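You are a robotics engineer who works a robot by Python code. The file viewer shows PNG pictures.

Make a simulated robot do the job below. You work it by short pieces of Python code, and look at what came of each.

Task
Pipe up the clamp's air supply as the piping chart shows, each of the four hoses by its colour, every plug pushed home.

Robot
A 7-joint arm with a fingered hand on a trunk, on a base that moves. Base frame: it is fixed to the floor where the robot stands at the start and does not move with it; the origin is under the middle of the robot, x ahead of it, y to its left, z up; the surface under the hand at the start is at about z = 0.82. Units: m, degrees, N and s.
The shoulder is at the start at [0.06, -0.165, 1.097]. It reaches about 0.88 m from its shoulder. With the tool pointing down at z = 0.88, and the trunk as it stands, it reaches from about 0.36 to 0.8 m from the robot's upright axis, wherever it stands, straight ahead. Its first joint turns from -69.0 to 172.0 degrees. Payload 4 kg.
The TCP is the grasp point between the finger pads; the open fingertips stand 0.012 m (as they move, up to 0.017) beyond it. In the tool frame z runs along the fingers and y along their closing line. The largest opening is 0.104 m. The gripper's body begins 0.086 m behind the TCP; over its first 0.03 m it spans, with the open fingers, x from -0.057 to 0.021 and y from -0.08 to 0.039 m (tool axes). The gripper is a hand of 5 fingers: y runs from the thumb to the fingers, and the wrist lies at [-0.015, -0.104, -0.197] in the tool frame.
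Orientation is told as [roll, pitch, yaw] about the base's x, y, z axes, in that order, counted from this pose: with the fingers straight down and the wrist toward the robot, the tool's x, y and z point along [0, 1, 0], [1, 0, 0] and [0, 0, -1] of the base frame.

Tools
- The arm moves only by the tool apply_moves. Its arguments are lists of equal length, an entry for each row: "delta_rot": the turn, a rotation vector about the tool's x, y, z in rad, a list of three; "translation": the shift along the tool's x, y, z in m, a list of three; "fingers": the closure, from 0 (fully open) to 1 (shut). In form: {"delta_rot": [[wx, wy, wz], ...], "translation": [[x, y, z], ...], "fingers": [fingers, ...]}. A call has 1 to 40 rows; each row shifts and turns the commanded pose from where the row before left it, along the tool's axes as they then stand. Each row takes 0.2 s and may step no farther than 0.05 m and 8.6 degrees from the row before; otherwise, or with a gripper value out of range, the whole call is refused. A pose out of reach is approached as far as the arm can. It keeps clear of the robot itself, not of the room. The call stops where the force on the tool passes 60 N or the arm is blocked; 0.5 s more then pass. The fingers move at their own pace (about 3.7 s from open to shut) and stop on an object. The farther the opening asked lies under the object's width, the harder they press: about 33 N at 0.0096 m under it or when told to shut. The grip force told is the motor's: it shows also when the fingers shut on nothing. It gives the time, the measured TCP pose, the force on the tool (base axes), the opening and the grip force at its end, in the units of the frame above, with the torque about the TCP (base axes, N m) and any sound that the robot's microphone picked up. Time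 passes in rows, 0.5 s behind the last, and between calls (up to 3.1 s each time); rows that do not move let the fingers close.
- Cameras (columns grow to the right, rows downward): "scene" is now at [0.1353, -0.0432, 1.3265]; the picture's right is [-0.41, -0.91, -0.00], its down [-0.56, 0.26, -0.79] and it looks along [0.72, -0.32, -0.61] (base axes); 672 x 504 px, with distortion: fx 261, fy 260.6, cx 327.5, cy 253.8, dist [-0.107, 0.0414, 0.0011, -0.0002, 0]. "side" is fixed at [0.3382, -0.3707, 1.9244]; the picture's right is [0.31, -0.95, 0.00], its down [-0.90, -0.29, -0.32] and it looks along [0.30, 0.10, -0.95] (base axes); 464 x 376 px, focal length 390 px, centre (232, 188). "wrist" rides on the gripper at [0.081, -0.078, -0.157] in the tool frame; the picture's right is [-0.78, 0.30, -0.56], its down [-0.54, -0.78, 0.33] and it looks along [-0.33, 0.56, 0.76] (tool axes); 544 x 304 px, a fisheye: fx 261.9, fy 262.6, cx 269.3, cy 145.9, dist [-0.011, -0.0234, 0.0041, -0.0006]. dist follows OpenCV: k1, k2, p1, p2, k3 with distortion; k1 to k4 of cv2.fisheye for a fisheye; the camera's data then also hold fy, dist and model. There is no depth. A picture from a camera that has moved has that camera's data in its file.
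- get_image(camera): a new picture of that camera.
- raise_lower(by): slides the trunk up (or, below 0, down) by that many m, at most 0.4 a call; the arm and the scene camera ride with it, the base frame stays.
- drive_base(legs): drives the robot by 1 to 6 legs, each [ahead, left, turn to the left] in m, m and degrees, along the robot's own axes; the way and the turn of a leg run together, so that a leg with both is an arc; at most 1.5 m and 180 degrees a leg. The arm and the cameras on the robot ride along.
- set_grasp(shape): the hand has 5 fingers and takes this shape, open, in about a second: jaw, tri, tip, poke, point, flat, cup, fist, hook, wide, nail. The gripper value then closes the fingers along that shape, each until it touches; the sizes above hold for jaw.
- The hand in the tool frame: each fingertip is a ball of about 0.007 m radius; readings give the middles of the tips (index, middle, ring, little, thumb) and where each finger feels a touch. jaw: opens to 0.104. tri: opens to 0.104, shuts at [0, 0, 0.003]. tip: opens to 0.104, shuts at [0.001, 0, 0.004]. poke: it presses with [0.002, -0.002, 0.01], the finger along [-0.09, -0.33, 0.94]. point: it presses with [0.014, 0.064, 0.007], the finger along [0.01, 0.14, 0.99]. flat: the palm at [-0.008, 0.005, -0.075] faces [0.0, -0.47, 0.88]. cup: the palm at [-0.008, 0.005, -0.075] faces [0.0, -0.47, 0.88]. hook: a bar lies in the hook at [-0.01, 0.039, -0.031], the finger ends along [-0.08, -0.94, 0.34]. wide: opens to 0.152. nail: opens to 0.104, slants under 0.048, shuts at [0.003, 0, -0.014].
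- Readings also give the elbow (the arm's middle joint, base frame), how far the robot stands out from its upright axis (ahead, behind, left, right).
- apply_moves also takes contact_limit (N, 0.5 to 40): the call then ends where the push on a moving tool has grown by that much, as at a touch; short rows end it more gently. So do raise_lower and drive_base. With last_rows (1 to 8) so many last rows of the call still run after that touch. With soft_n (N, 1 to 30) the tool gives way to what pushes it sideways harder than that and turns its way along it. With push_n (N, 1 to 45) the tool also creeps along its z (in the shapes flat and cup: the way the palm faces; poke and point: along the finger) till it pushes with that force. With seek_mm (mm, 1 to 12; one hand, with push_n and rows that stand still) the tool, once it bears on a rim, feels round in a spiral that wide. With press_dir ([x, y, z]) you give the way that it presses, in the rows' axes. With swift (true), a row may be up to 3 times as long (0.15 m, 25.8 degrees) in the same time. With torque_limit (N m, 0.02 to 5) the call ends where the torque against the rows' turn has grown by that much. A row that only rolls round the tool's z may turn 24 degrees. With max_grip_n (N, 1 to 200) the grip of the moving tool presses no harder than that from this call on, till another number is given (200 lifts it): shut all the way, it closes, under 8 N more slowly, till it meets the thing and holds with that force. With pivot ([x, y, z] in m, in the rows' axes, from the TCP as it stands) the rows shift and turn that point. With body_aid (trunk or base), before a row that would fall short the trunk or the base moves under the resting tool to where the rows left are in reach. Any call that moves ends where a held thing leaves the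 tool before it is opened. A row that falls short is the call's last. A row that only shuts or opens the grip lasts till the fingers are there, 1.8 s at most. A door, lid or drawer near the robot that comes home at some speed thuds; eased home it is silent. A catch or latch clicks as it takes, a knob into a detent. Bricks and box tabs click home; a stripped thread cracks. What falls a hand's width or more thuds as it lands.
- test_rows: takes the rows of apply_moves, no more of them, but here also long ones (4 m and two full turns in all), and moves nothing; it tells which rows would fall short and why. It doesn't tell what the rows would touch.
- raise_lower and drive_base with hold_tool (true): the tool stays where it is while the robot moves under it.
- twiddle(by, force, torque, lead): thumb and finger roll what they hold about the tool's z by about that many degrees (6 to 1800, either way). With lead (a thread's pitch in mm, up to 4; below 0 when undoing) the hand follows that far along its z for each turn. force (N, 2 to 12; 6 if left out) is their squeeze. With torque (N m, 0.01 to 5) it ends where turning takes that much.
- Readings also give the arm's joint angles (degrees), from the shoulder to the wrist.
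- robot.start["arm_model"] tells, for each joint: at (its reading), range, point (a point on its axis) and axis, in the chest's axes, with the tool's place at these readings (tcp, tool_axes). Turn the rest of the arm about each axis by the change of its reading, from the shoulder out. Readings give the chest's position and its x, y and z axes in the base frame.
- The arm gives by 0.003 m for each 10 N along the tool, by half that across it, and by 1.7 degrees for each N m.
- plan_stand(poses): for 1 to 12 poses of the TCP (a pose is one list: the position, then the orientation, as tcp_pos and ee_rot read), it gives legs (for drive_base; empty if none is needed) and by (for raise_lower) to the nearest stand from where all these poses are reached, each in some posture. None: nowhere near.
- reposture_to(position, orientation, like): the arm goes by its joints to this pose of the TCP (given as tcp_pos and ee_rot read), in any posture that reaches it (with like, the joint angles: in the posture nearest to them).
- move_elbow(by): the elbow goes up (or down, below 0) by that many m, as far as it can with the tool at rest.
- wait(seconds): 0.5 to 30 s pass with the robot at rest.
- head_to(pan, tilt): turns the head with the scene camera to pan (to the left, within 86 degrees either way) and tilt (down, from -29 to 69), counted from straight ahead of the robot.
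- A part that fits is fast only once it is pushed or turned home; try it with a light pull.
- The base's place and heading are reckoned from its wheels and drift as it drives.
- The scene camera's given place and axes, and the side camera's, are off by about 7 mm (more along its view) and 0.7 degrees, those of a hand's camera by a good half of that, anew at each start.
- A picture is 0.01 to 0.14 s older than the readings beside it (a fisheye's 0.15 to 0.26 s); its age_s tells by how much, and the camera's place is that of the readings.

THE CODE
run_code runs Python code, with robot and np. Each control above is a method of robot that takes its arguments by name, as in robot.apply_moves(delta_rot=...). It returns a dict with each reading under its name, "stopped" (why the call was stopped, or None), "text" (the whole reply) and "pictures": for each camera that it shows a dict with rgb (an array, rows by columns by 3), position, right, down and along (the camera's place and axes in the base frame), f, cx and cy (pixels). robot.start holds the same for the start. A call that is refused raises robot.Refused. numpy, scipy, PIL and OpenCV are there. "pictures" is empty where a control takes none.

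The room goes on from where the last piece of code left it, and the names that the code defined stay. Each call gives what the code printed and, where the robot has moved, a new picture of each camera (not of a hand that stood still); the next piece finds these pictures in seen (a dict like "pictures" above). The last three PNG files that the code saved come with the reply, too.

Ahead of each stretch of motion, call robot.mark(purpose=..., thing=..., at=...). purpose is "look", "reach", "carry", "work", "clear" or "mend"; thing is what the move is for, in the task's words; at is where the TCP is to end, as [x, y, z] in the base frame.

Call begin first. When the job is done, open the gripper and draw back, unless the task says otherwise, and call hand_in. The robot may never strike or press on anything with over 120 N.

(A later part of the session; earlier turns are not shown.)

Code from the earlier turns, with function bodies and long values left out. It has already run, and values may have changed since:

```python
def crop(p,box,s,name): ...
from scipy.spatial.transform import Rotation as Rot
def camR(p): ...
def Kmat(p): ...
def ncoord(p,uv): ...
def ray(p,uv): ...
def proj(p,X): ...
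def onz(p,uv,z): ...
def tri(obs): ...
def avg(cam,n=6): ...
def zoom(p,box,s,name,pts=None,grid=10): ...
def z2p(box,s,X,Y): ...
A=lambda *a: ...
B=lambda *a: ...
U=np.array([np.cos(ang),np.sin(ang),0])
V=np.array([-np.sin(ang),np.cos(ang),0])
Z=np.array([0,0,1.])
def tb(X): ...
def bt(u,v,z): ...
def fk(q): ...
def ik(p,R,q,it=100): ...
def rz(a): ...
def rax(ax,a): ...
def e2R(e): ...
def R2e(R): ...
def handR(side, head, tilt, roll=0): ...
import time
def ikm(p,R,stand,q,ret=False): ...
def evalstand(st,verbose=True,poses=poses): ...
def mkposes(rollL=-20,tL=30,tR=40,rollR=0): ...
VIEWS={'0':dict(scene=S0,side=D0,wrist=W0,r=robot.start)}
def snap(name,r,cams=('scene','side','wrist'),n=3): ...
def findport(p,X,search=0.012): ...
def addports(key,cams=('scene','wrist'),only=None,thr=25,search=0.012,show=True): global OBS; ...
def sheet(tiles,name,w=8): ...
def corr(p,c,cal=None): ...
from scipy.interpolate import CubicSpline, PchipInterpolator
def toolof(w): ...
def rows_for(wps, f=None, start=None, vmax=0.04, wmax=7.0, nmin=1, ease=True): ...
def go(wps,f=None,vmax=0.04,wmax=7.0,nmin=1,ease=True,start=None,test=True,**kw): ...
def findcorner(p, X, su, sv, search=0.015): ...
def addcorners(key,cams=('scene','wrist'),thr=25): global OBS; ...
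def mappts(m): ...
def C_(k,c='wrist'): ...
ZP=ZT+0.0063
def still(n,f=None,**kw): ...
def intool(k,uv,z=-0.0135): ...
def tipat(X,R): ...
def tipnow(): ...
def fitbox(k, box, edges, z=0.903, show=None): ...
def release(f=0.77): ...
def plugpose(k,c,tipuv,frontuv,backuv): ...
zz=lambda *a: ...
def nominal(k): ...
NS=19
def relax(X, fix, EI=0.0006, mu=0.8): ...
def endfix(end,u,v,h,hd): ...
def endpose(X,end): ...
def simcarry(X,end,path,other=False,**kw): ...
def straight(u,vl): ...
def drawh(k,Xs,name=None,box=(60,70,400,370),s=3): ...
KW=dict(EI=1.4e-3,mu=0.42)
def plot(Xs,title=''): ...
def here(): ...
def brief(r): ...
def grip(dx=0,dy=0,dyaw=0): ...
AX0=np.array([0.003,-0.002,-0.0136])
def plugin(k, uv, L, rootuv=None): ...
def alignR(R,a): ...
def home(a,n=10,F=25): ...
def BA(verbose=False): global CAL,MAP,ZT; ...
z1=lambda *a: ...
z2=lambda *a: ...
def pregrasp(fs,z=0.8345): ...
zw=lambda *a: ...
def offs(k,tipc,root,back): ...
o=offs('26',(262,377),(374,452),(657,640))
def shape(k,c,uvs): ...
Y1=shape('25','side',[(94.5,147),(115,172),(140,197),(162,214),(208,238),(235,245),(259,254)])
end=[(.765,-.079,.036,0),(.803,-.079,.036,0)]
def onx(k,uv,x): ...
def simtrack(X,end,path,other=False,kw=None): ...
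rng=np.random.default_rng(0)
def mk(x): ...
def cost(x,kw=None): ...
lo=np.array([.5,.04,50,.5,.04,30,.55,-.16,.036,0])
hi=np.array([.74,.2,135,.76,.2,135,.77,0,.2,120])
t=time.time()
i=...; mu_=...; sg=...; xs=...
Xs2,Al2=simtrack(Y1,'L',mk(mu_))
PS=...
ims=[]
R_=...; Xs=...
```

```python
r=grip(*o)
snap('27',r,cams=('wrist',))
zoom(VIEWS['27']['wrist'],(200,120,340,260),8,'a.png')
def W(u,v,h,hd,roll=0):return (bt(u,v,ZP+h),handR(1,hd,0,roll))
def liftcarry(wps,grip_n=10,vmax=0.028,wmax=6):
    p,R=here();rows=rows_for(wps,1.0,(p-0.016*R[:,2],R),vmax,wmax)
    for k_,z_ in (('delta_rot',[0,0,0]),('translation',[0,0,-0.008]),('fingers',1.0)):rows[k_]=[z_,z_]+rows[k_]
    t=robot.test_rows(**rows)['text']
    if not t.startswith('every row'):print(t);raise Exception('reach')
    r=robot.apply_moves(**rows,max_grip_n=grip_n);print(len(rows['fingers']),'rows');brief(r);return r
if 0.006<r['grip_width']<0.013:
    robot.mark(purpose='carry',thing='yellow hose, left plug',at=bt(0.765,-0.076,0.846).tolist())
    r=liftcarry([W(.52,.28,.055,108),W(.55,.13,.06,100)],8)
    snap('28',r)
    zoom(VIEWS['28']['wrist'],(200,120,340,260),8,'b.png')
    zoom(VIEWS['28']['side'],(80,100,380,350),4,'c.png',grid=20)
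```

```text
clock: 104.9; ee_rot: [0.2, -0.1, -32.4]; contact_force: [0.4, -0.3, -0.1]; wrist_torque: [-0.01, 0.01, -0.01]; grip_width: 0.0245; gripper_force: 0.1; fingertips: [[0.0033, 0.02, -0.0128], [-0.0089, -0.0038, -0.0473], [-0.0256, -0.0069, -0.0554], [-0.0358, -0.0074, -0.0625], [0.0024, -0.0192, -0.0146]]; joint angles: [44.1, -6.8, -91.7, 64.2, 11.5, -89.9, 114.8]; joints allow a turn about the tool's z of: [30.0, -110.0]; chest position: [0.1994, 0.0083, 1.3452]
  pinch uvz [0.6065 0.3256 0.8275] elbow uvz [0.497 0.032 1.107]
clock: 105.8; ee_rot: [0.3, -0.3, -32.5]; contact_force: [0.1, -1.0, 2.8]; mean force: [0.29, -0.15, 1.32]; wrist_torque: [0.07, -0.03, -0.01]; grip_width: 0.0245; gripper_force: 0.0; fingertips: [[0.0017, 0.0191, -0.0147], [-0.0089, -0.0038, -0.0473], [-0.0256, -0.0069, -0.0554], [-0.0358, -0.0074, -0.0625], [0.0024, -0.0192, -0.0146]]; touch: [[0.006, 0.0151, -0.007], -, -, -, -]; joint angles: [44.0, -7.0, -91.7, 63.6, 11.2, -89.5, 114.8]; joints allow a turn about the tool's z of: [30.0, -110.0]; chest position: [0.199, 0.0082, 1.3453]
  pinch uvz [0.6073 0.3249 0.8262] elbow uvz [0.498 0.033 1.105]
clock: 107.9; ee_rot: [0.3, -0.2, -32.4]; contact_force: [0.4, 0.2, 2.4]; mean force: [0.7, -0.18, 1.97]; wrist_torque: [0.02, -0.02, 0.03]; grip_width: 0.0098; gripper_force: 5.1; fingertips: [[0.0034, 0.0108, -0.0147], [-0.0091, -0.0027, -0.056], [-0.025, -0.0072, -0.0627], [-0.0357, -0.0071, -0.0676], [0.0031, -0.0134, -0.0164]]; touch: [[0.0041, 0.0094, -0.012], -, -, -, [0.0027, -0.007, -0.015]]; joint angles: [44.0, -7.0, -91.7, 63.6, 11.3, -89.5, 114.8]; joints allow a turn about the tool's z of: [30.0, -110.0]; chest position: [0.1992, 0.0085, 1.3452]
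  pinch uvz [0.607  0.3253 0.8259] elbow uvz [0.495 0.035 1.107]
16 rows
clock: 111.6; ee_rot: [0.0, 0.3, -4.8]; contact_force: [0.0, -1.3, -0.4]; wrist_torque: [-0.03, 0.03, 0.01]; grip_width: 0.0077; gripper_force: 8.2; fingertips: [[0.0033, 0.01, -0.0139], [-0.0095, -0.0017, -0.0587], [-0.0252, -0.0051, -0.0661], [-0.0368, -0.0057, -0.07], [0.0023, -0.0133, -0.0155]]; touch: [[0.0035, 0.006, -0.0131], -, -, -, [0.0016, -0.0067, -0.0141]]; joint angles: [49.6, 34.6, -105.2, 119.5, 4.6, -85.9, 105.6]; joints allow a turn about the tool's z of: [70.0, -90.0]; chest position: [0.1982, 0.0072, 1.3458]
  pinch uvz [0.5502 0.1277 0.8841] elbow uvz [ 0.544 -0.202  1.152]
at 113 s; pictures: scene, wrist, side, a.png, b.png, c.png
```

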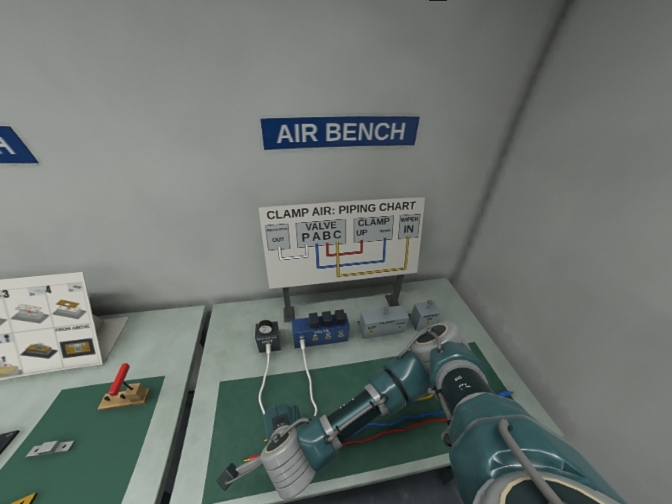

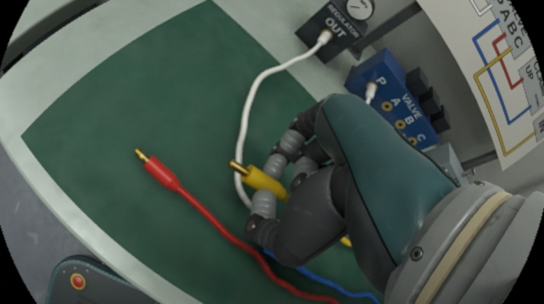

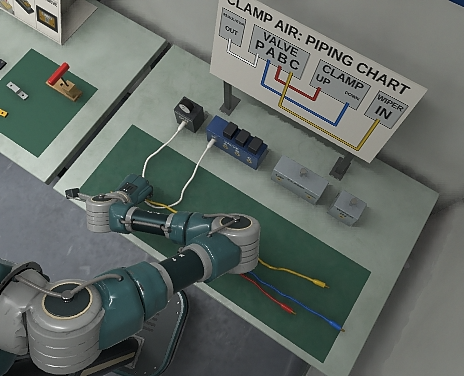

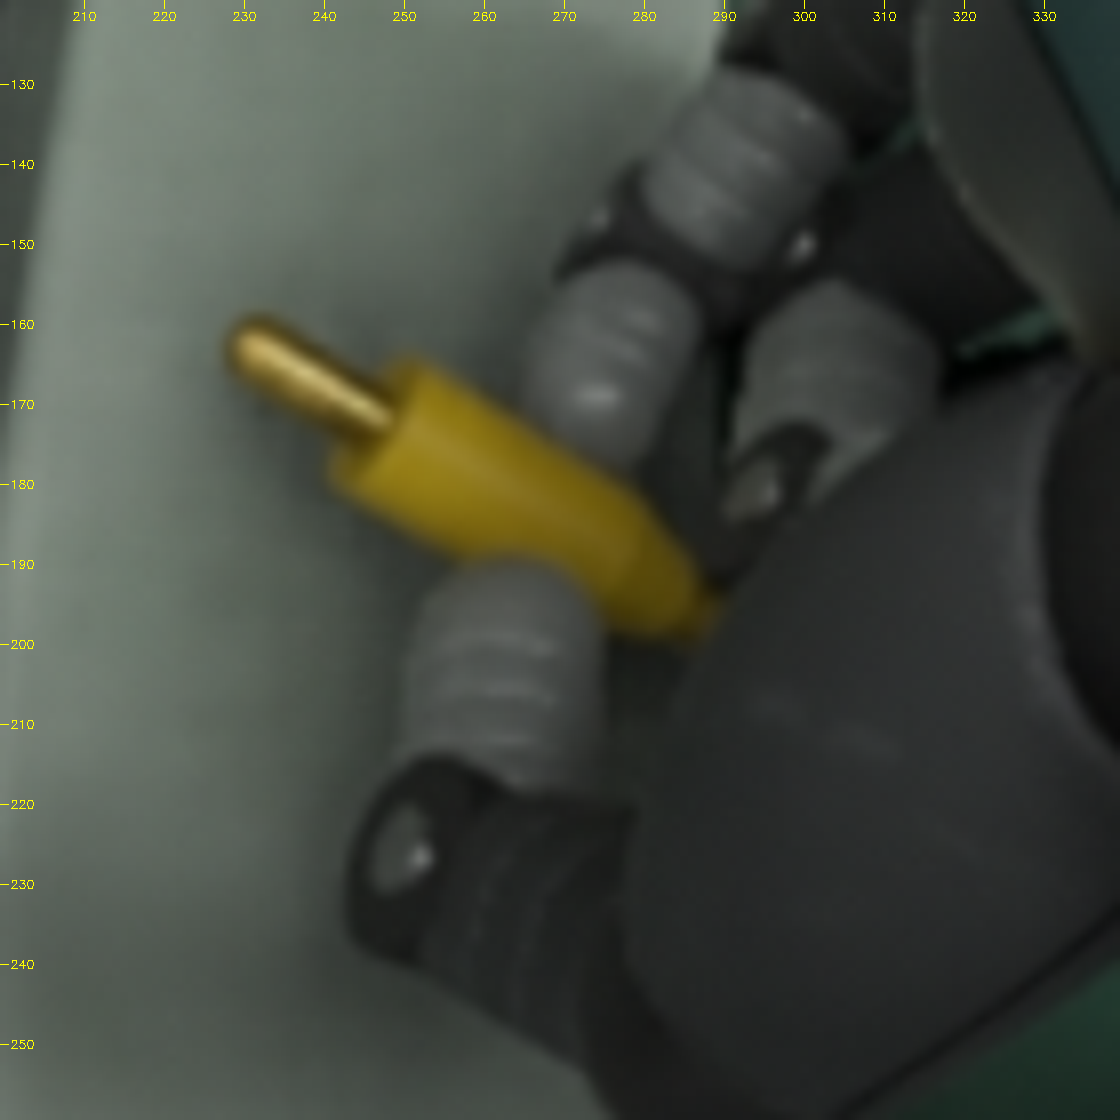

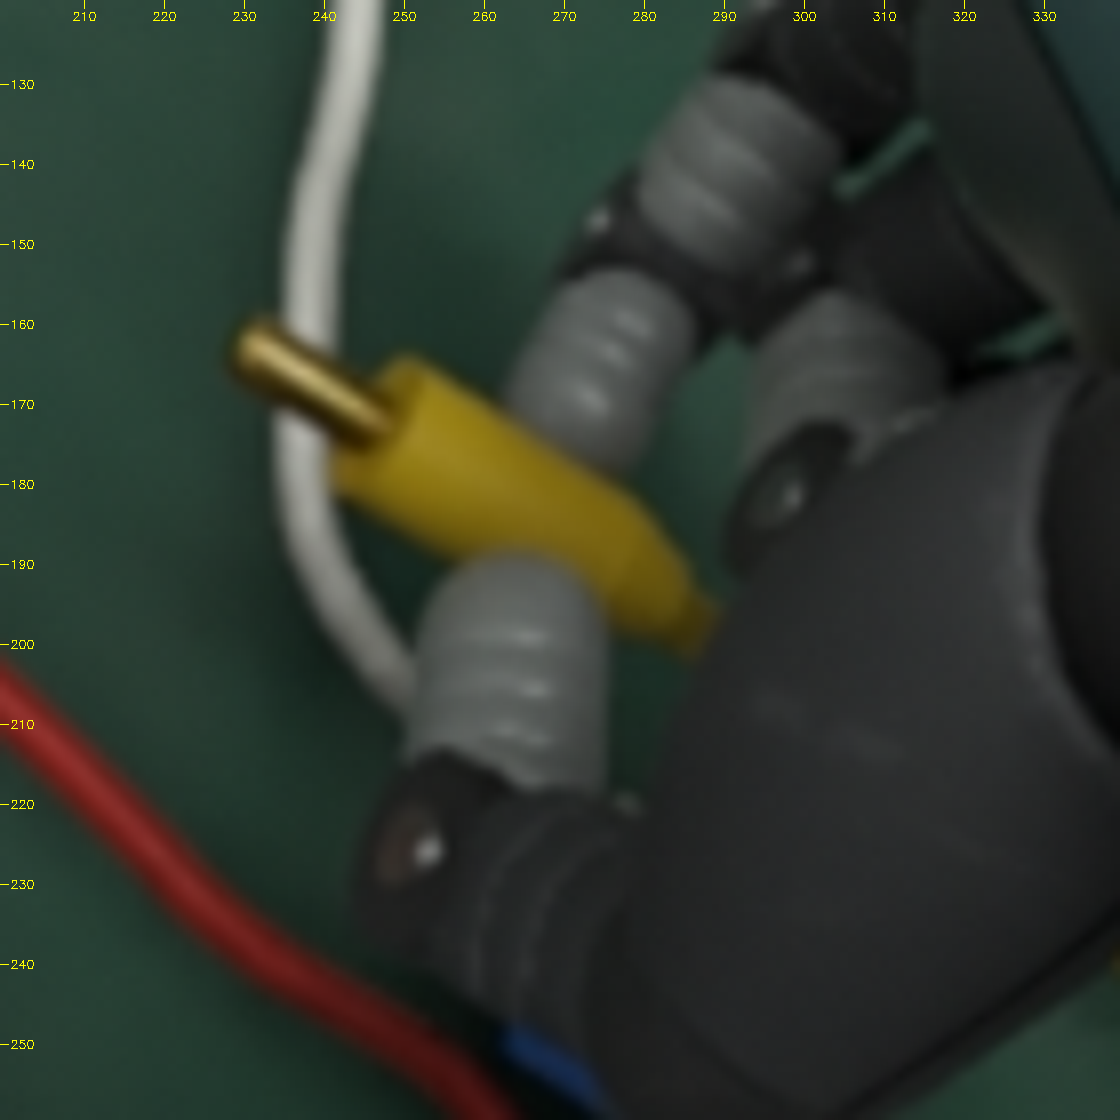

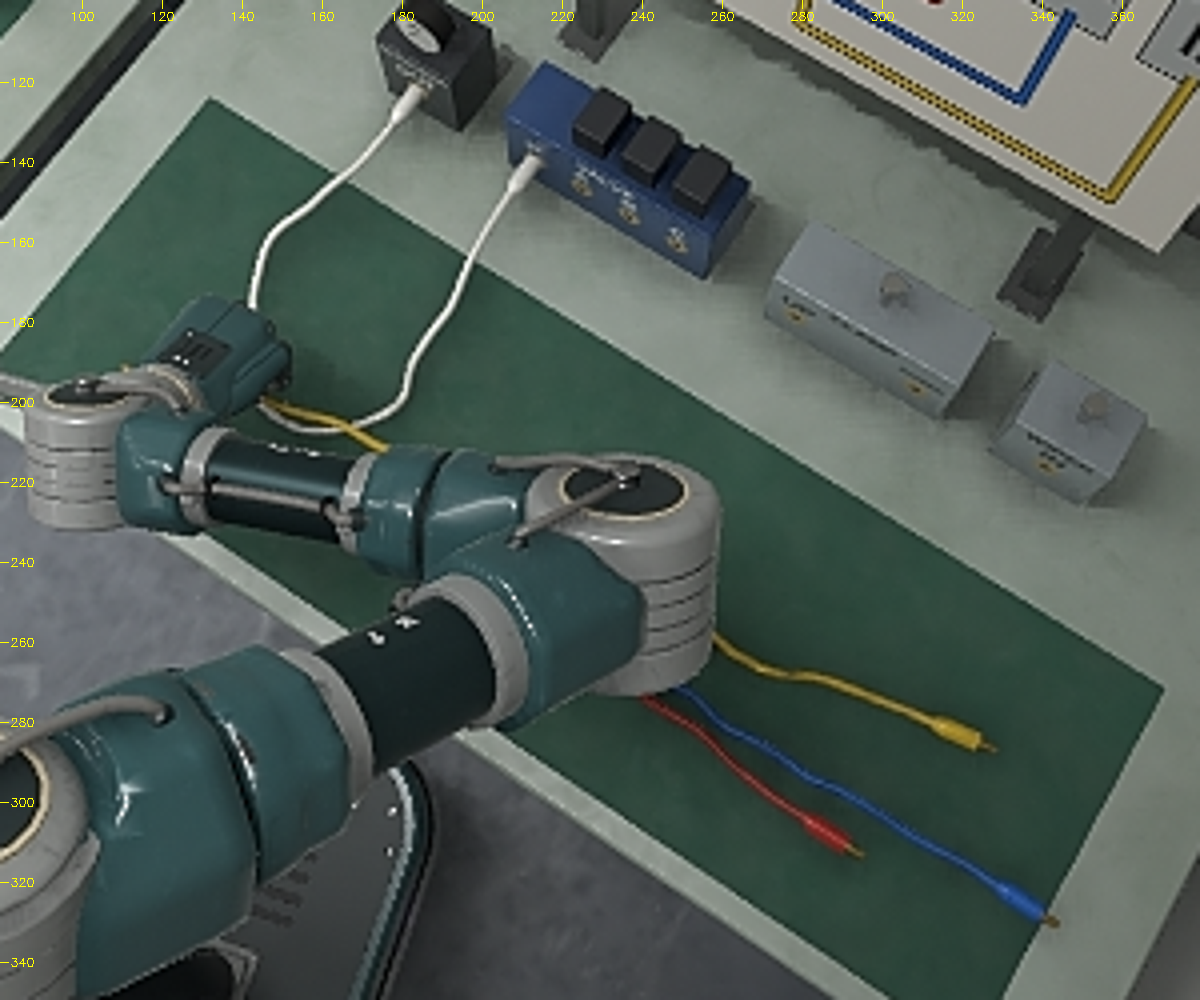

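```python
t0=intool('27',zw(258,345),-0.0136);L=t0[0]-0.003;print(t0)
TIP=np.array([t0[0]+0.0028,-0.002,-0.0136]);Ri=handR(1,0,0,-15)
r=go([W(.72,.03,.065,45,-6),W(.762,-.055,.042,10,-13),tipat(bt(0.80,-0.0795,0.8603),Ri)],vmax=0.028,wmax=6,max_grip_n=12);tipnow()
snap('29',r)
def edges(k):
    X=[bt(0.8187,v,0.903) for v in (0.0725,-0.1055,-0.1505,-0.3105,-0.351,-0.419)]+[bt(0.8728,v,0.903) for v in (0.0725,-0.1055,-0.1505,-0.3105,-0.351,-0.419)];return proj(C_(k),X)
zoom(VIEWS['29']['wrist'],(200,120,340,260),8,'a.png')
zoom(VIEWS['29']['wrist'],(40,20,340,300),4,'b.png',edges('29'),grid=20)
zoom(VIEWS['29']['side'],(80,100,380,350),4,'c.png',grid=20)
```

```text
[ 0.0324 -0.0008 -0.0136]
17 rows
clock: 116.4; ee_rot: [-0.1, 15.1, -104.9]; contact_force: [0.7, 1.2, -1.0]; wrist_torque: [0.01, -0.02, -0.02]; grip_width: 0.0081; gripper_force: 11.6; fingertips: [[0.0045, 0.0094, -0.0144], [-0.0095, -0.0017, -0.0587], [-0.0252, -0.0051, -0.0661], [-0.0368, -0.0057, -0.07], [0.0033, -0.013, -0.0153]]; touch: [[0.0033, 0.0053, -0.013], -, -, -, [0.0028, -0.0065, -0.0142]]; joint angles: [45.5, 41.6, -68.1, 77.2, 45.9, -90.6, 140.3]; joints allow a turn about the tool's z of: [70.0, -360.0]; chest position: [0.1991, 0.0041, 1.3468]
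  pinch uvz [ 0.7676 -0.0806  0.861 ] elbow uvz [ 0.532 -0.241  1.166]
  err mm [-0.2  0.9  0.8] deg [-0.03  0.14 -0.12]
  tip [ 0.7998 -0.0787  0.861 ]
at 116 s; pictures: scene, wrist, side, a.png, b.png, c.png
```

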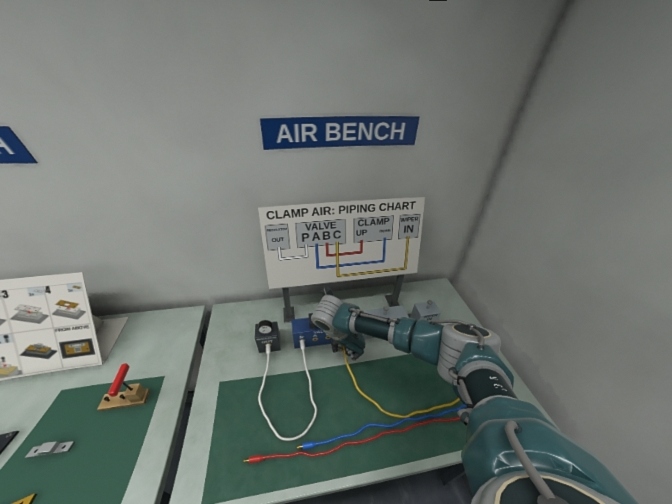

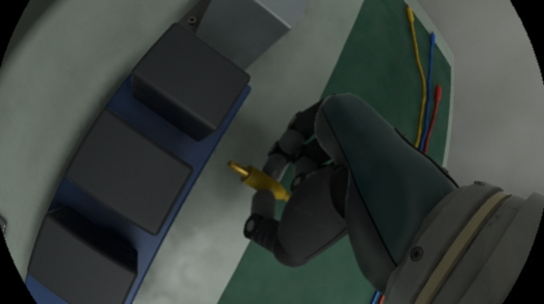

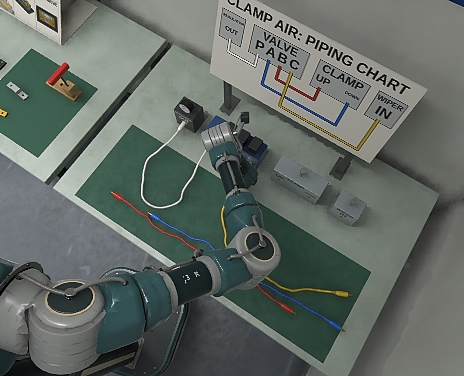

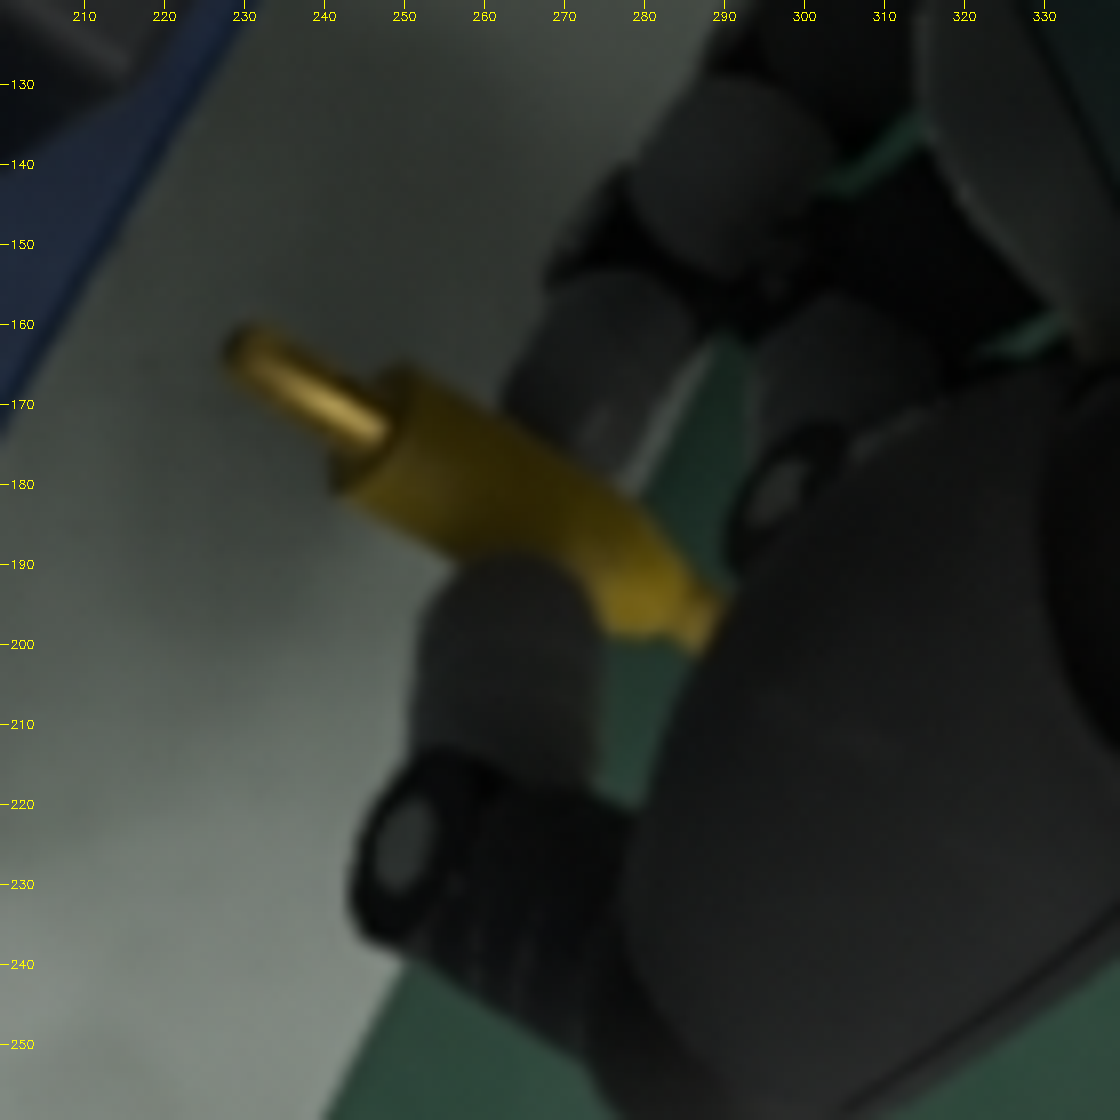

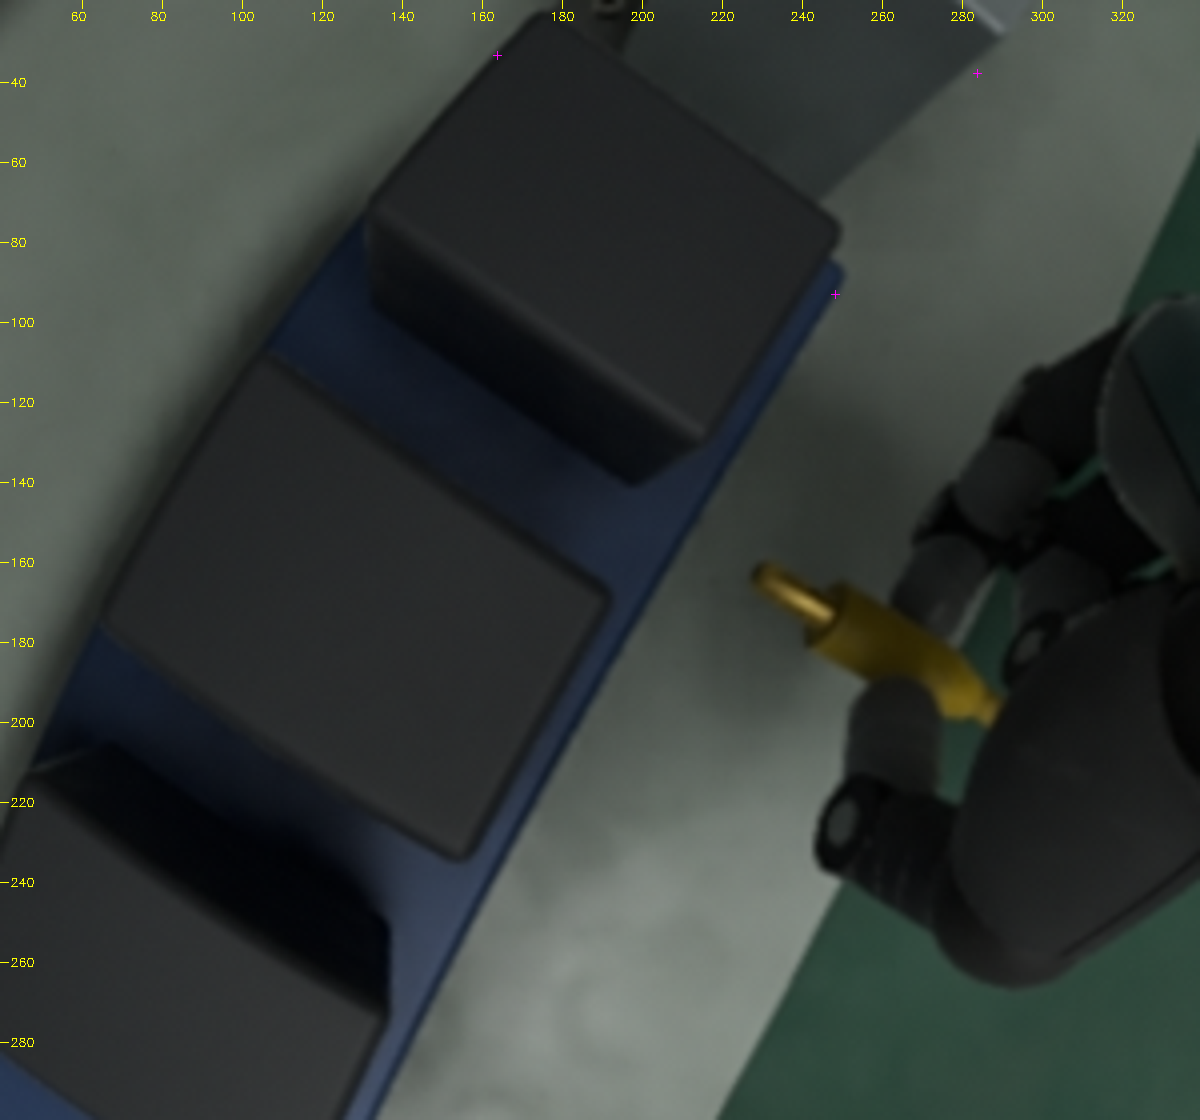

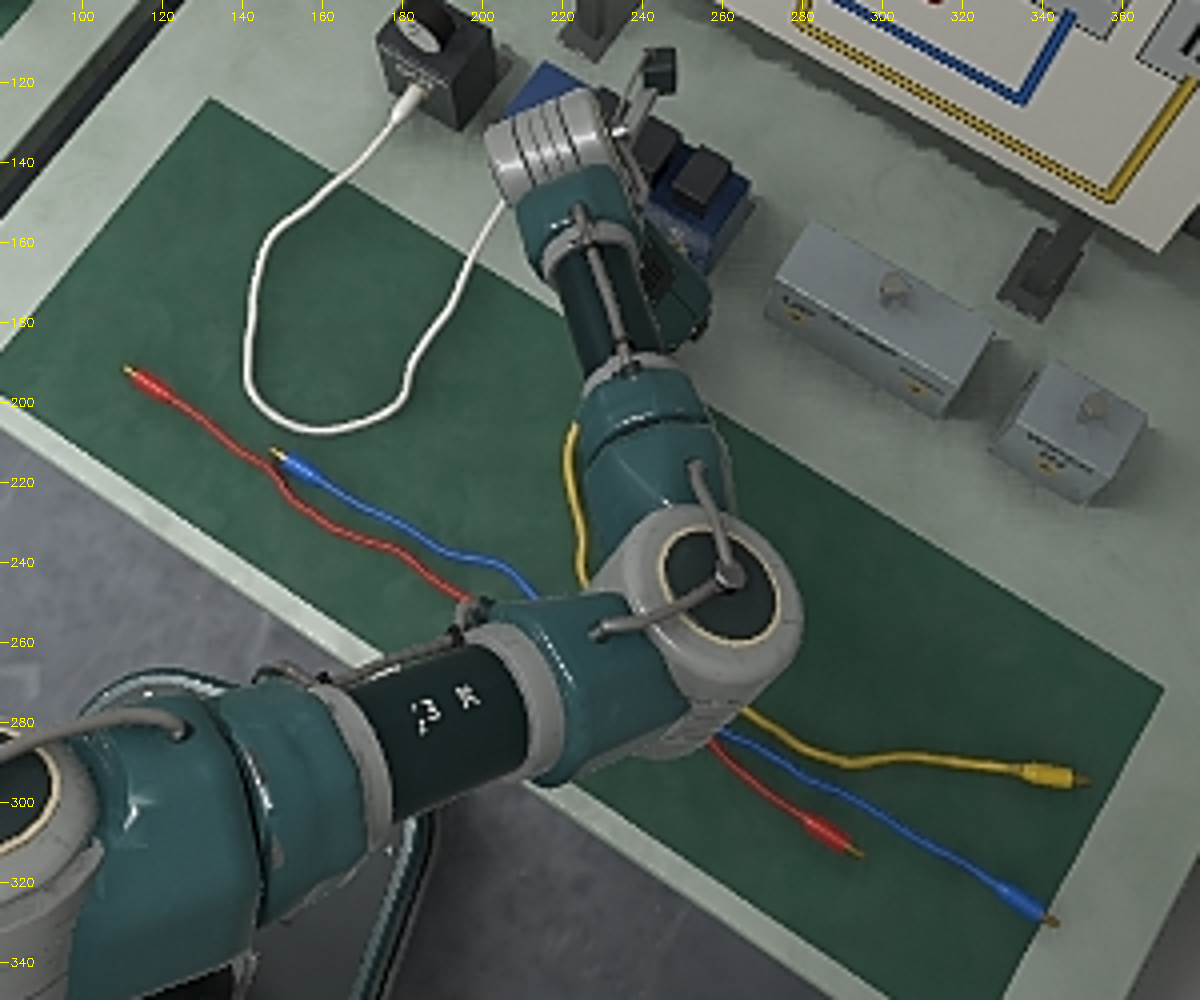

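```python
zb=lambda *a:z2p((40,20),4,*a)
print('corner',tb(onz(C_('29'),zb(850,268),0.903)),'C left bottom',tb(onz(C_('29'),zb(636,492),0.903)),'A right bottom',tb(onz(C_('29'),zb(393,922),0.903)),'A left bottom(22)',tb(onz(C_('22'),z2p((120,60),6,730,150),0.903)),'left corner(22)',tb(onz(C_('22'),z2p((120,60),6,472,780),0.903)))
for z in [0.927,0.931,0.935]:
    print(z,[tb(onz(C_('29'),zb(*uv),z))[:2] for uv in [(848,226),(703,446),(616,595),(463,868),(392,1015)]])
print('clamp',tb(onz(C_('29'),zb(1003,36),0.903)))
X,a=plugin('29',zw(252,352),L,zw(372,428))
p,R=toolof(VIEWS['29']['wrist']);print(tb(p+R@X),tb(here()[0]+R@X))
```

```text
corner [ 0.8189 -0.1099  0.903 ] C left bottom [ 0.827  -0.0697  0.903 ] A right bottom [ 0.8279 -0.0126  0.903 ] A left bottom(22) [0.8267 0.0158 0.903 ] left corner(22) [0.8187 0.0724 0.903 ]
0.927 [array([ 0.8258, -0.1002]), array([ 0.8265, -0.0715]), array([ 0.8265, -0.0552]), array([ 0.827 , -0.0265]), array([ 0.8269, -0.0104])]
0.931 [array([ 0.8265, -0.0978]), array([ 0.8271, -0.0703]), array([ 0.8271, -0.0546]), array([ 0.8275, -0.0272]), array([ 0.8274, -0.0118])]
0.935 [array([ 0.8271, -0.0953]), array([ 0.8277, -0.0691]), array([ 0.8277, -0.0541]), array([ 0.8281, -0.0279]), array([ 0.828 , -0.0131])]
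clamp [ 0.8185 -0.1603  0.903 ]
tip centre [ 0.0324 -0.0012 -0.0128] yaw 1.5 pitch(+down) 1.6 | level: [ 0.0326 -0.0017 -0.0136] [ 0.0205 -0.0017 -0.0136]
[ 0.7967 -0.0796  0.8594] [ 0.7969 -0.0792  0.8601]
at 116 s; pictures: none, as the robot has not moved
```

```python
def feed(k,uv,v,thing,roll=-15,z=0.8603,n=6):
    global TIP,Ri,a
    X,a=plugin(k,uv,L);X=(X+intool(k,uv,-0.0136))/2;a=(X-AX0)/np.linalg.norm(X-AX0)
    TIP=X+0.0028*a;Ri=alignR(handR(1,0,0,roll),a)
    robot.mark(purpose='work',thing=thing,at=(bt(0.833,v,z)-Ri@TIP).tolist())
    r=go([tipat(bt(0.8155,v,z),Ri)],vmax=0.006,wmax=2,max_grip_n=16);tipnow()
    r=still(n,push_n=7,soft_n=1.5,press_dir=a.tolist());return r,tipnow()
r,t=feed('29',zw(252,352),-0.0808,'yellow plug into valve C')
ok=False
if t[0]>0.823:r,ok=home(a,10)
snap('30',r)
zoom(VIEWS['30']['wrist'],(160,60,360,240),6,'b.png',grid=20)
zoom(VIEWS['30']['side'],(270,260,380,350),10,'c.png')
```

```text
tip centre [ 0.0324 -0.0012 -0.0128] yaw 1.5 pitch(+down) 1.6 | level: [ 0.0326 -0.0017 -0.0136] 
3 rows
clock: 117.5; ee_rot: [0.8, 15.3, -103.6]; contact_force: [0.4, 0.4, -0.3]; wrist_torque: [-0.02, -0.01, -0.01]; grip_width: 0.007; gripper_force: 16.1; fingertips: [[0.0101, 0.0085, -0.014], [-0.0095, -0.0017, -0.0587], [-0.0252, -0.0051, -0.0661], [-0.0368, -0.0057, -0.07], [0.0018, -0.0119, -0.0165]]; touch: [[0.008, 0.0056, -0.0139], -, -, -, [0.0032, -0.0071, -0.0153]]; joint angles: [46.3, 40.6, -67.9, 74.0, 45.2, -88.6, 137.7]; joints allow a turn about the tool's z of: [80.0, -210.0]; chest position: [0.1992, 0.0042, 1.3468]
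  pinch uvz [ 0.783  -0.0825  0.859 ] elbow uvz [ 0.533 -0.234  1.167]
  err mm [-0.2  0.4 -1.2] deg [0.36 0.26 0.04]
  tip [ 0.8153 -0.0804  0.859 ]
clock: 119.0; ee_rot: [0.8, 15.3, -103.7]; contact_force: [-3.6, -0.6, -0.4]; mean force: [-1.18, -0.23, -0.52]; wrist_torque: [0.0, -0.07, -0.02]; grip_width: 0.0058; gripper_force: 16.7; fingertips: [[0.0027, 0.0093, -0.0131], [-0.0095, -0.0017, -0.0587], [-0.0252, -0.0051, -0.0661], [-0.0368, -0.0057, -0.07], [0.0011, -0.012, -0.0149]]; touch: [[0.0033, 0.0063, -0.0134], -, -, -, [0.0019, -0.0077, -0.0138]]; joint angles: [47.0, 39.5, -67.7, 71.2, 45.2, -88.1, 136.2]; joints allow a turn about the tool's z of: [70.0, -200.0]; chest position: [0.1983, 0.005, 1.3472]
  pinch uvz [ 0.7919 -0.0832  0.859 ] elbow uvz [ 0.539 -0.227  1.165]
  tip [ 0.8241 -0.0812  0.859 ]
clock: 121.2; ee_rot: [0.9, 15.2, -103.8]; contact_force: [-22.5, 3.5, 2.7]; mean force: [-16.63, 2.19, 1.38]; wrist_torque: [-0.05, -0.27, -0.21]; grip_width: 0.0044; gripper_force: 32.5; fingertips: [[0.0035, 0.01, -0.0123], [-0.0095, -0.0017, -0.0587], [-0.0252, -0.0051, -0.0661], [-0.0368, -0.0057, -0.07], [-0.0043, -0.0085, -0.0158]]; touch: [[0.003, 0.0061, -0.013], -, -, -, [-0.0038, -0.0045, -0.0136]]; joint angles: [48.0, 37.7, -67.6, 67.0, 44.9, -87.3, 134.2]; joints allow a turn about the tool's z of: [50.0, -180.0]; chest position: [0.1933, 0.0061, 1.3479]
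  pinch uvz [ 0.8001 -0.0844  0.8577] elbow uvz [ 0.544 -0.217  1.164]
  tip [ 0.8323 -0.0825  0.8577]
at 121 s; pictures: scene, wrist, side, b.png, c.png
```

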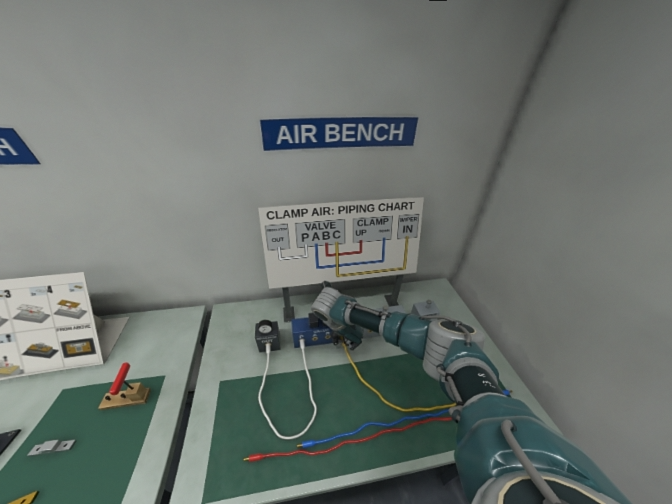

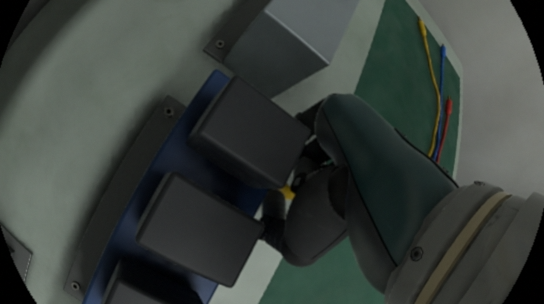

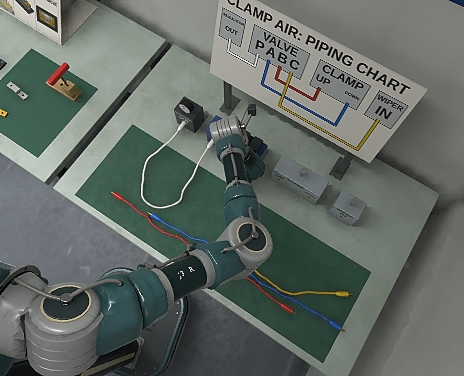

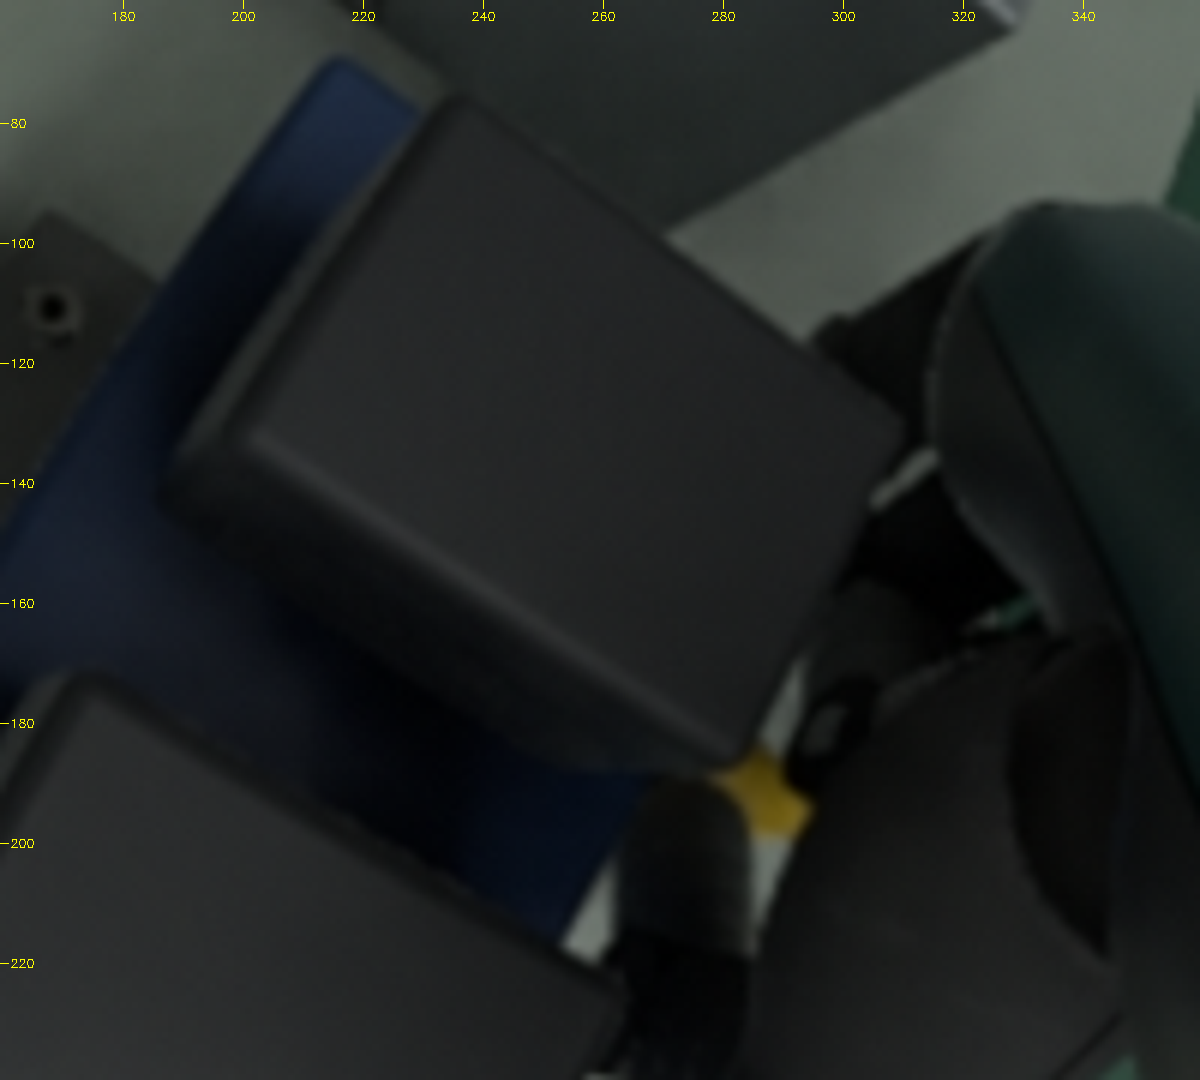

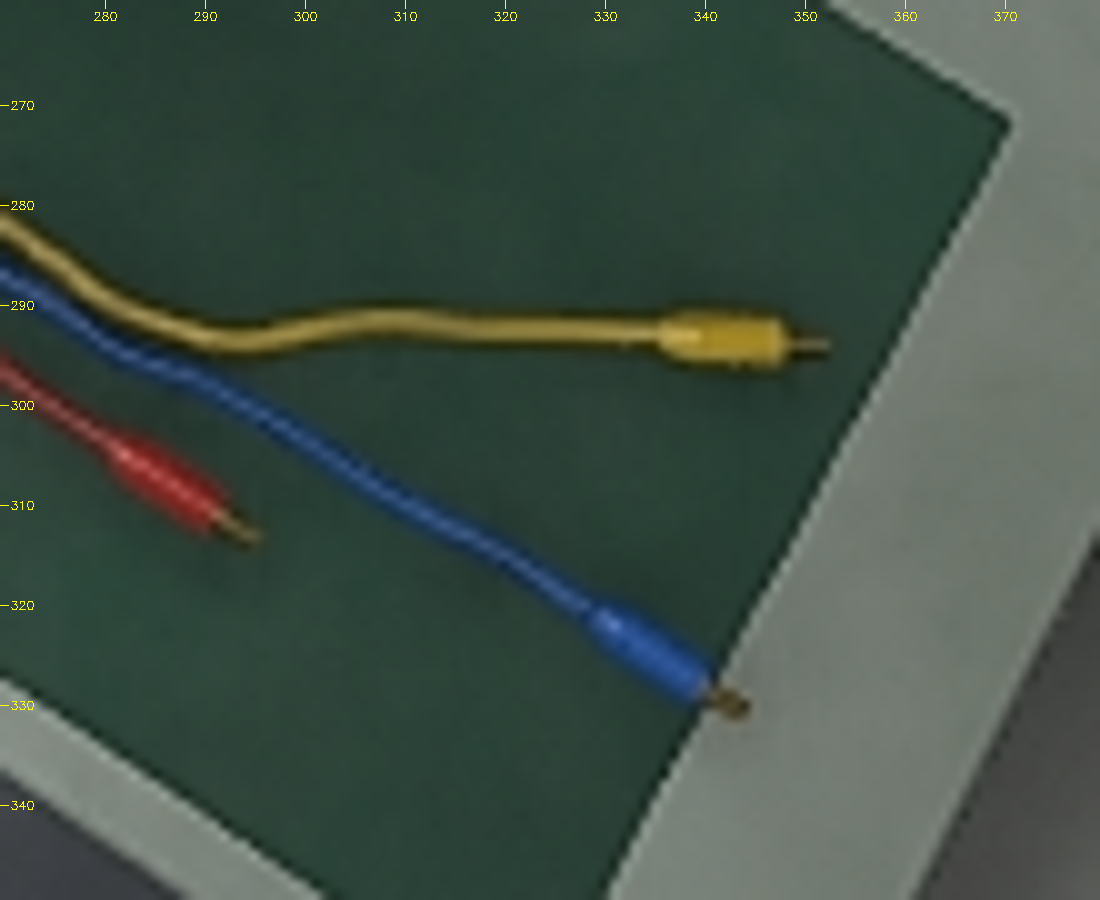

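```python
def pushturn(F,n,yaw=0,dv=0,dz=0,m=3):
    global a
    p,R=here();w=R.T@(Z*np.radians(yaw))/m;t=R.T@(V*dv+Z*dz)/m;am=Rot.from_rotvec(w*m/2).inv().apply(R.T@U)
    r=robot.apply_moves(delta_rot=[w.tolist()]*m+[[0,0,0]]*(n-m),translation=[t.tolist()]*m+[[0,0,0]]*(n-m),fingers=[1.0]*n,push_n=F,press_dir=am.tolist(),pivot=AX0.tolist(),max_grip_n=33)
    brief(r);tipnow();print('  F',tb(r['contact_force']).round(1),'T',tb(r['wrist_torque']).round(2));a=here()[1].T@U
    if 'snap' in r['text']:
        r=still(8,push_n=4,press_dir=(-a).tolist(),max_grip_n=22);tipnow();print('  F',tb(r['contact_force']).round(1));return r,True
    return r,False
r,ok=pushturn(26,5,-5,0.0007,0.001)
snap('31',r)
zoom(VIEWS['31']['wrist'],(160,60,360,240),6,'b.png',grid=20)
```

```text
clock: 122.4; ee_rot: [1.0, 15.0, -109.0]; contact_force: [-22.9, 3.0, 0.3]; mean force: [-22.8, 3.7, 0.79]; wrist_torque: [0.01, -0.3, -0.2]; grip_width: 0.0037; gripper_force: 33.2; fingertips: [[0.0035, 0.01, -0.0123], [-0.0095, -0.0017, -0.0587], [-0.0252, -0.0051, -0.0661], [-0.0368, -0.0057, -0.07], [-0.0058, -0.0093, -0.0168]]; touch: [[0.0029, 0.0062, -0.0137], -, -, -, [-0.0054, -0.0046, -0.0144]]; joint angles: [48.1, 36.4, -66.4, 65.0, 45.3, -88.9, 137.7]; joints allow a turn about the tool's z of: [50.0, -190.0]; chest position: [0.1937, 0.006, 1.3478]
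  pinch uvz [ 0.8023 -0.0847  0.8583] elbow uvz [ 0.546 -0.213  1.161]
  tip [ 0.8347 -0.0856  0.8584]
  F [-22.9  -2.9   0.3] T [ 0.09 -0.29 -0.2 ]
at 122 s; pictures: scene, wrist, side, b.png
```

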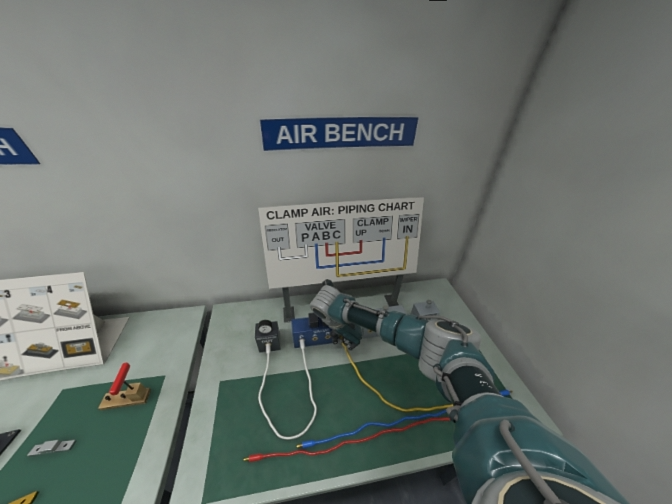

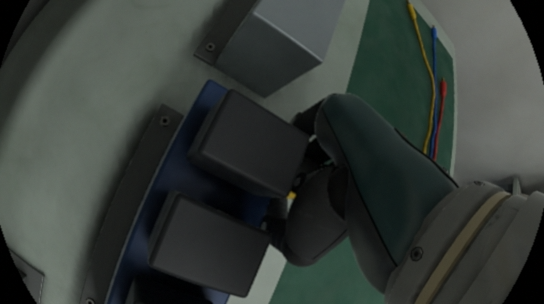

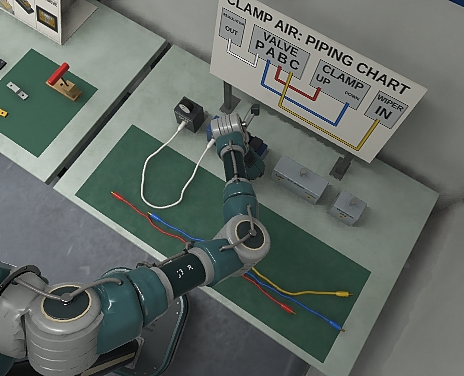

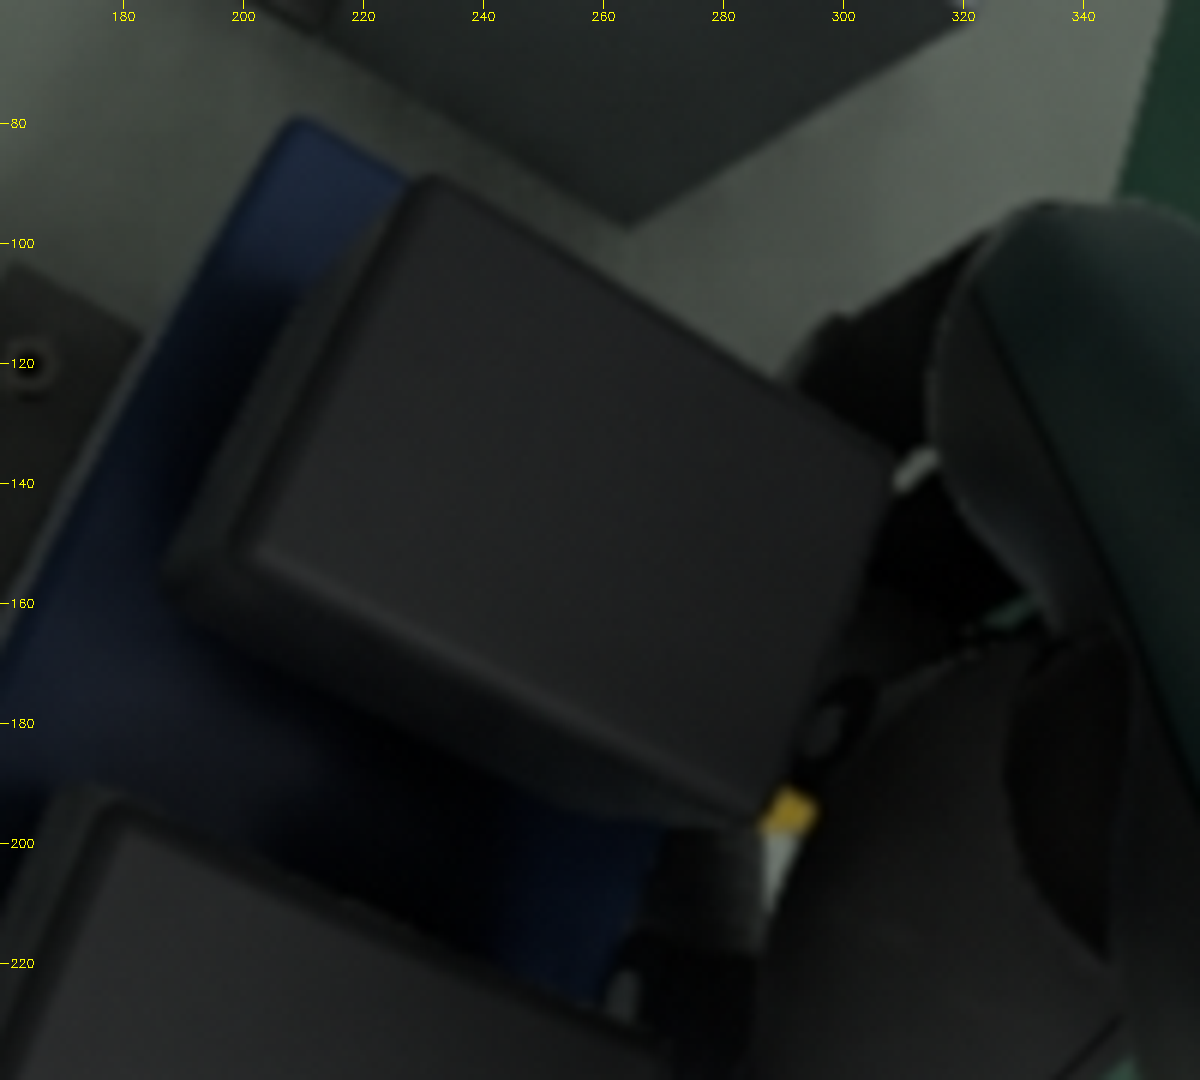

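```python
r,ok=pushturn(25,5,0,0.0025,0.0003)
snap('32',r)
zoom(VIEWS['32']['wrist'],(160,60,360,240),6,'b.png',grid=20)
zoom(VIEWS['32']['scene'],(290,300,390,390),11,'a.png')
```

```text
clock: 123.6; ee_rot: [1.0, 14.9, -109.1]; contact_force: [-23.9, 1.1, 1.2]; mean force: [-23.56, 1.52, -0.44]; wrist_torque: [-0.02, -0.26, -0.26]; grip_width: 0.0038; gripper_force: 33.0; fingertips: [[0.0035, 0.01, -0.0123], [-0.0095, -0.0017, -0.0587], [-0.0252, -0.0051, -0.0661], [-0.0368, -0.0057, -0.07], [-0.0058, -0.0093, -0.0168]]; touch: [[0.003, 0.0067, -0.0135], -, -, -, [-0.0048, -0.0046, -0.0144]]; joint angles: [48.3, 36.1, -66.4, 64.5, 45.2, -88.9, 137.7]; joints allow a turn about the tool's z of: [50.0, -190.0]; chest position: [0.1939, 0.0056, 1.3467]
  pinch uvz [ 0.8042 -0.0835  0.8582] elbow uvz [ 0.543 -0.211  1.164]
  tip [ 0.8365 -0.0845  0.8583]
  F [-23.4  -5.    1.2] T [ 0.05 -0.26 -0.26]
at 124 s; pictures: scene, wrist, side, b.png, a.png
```

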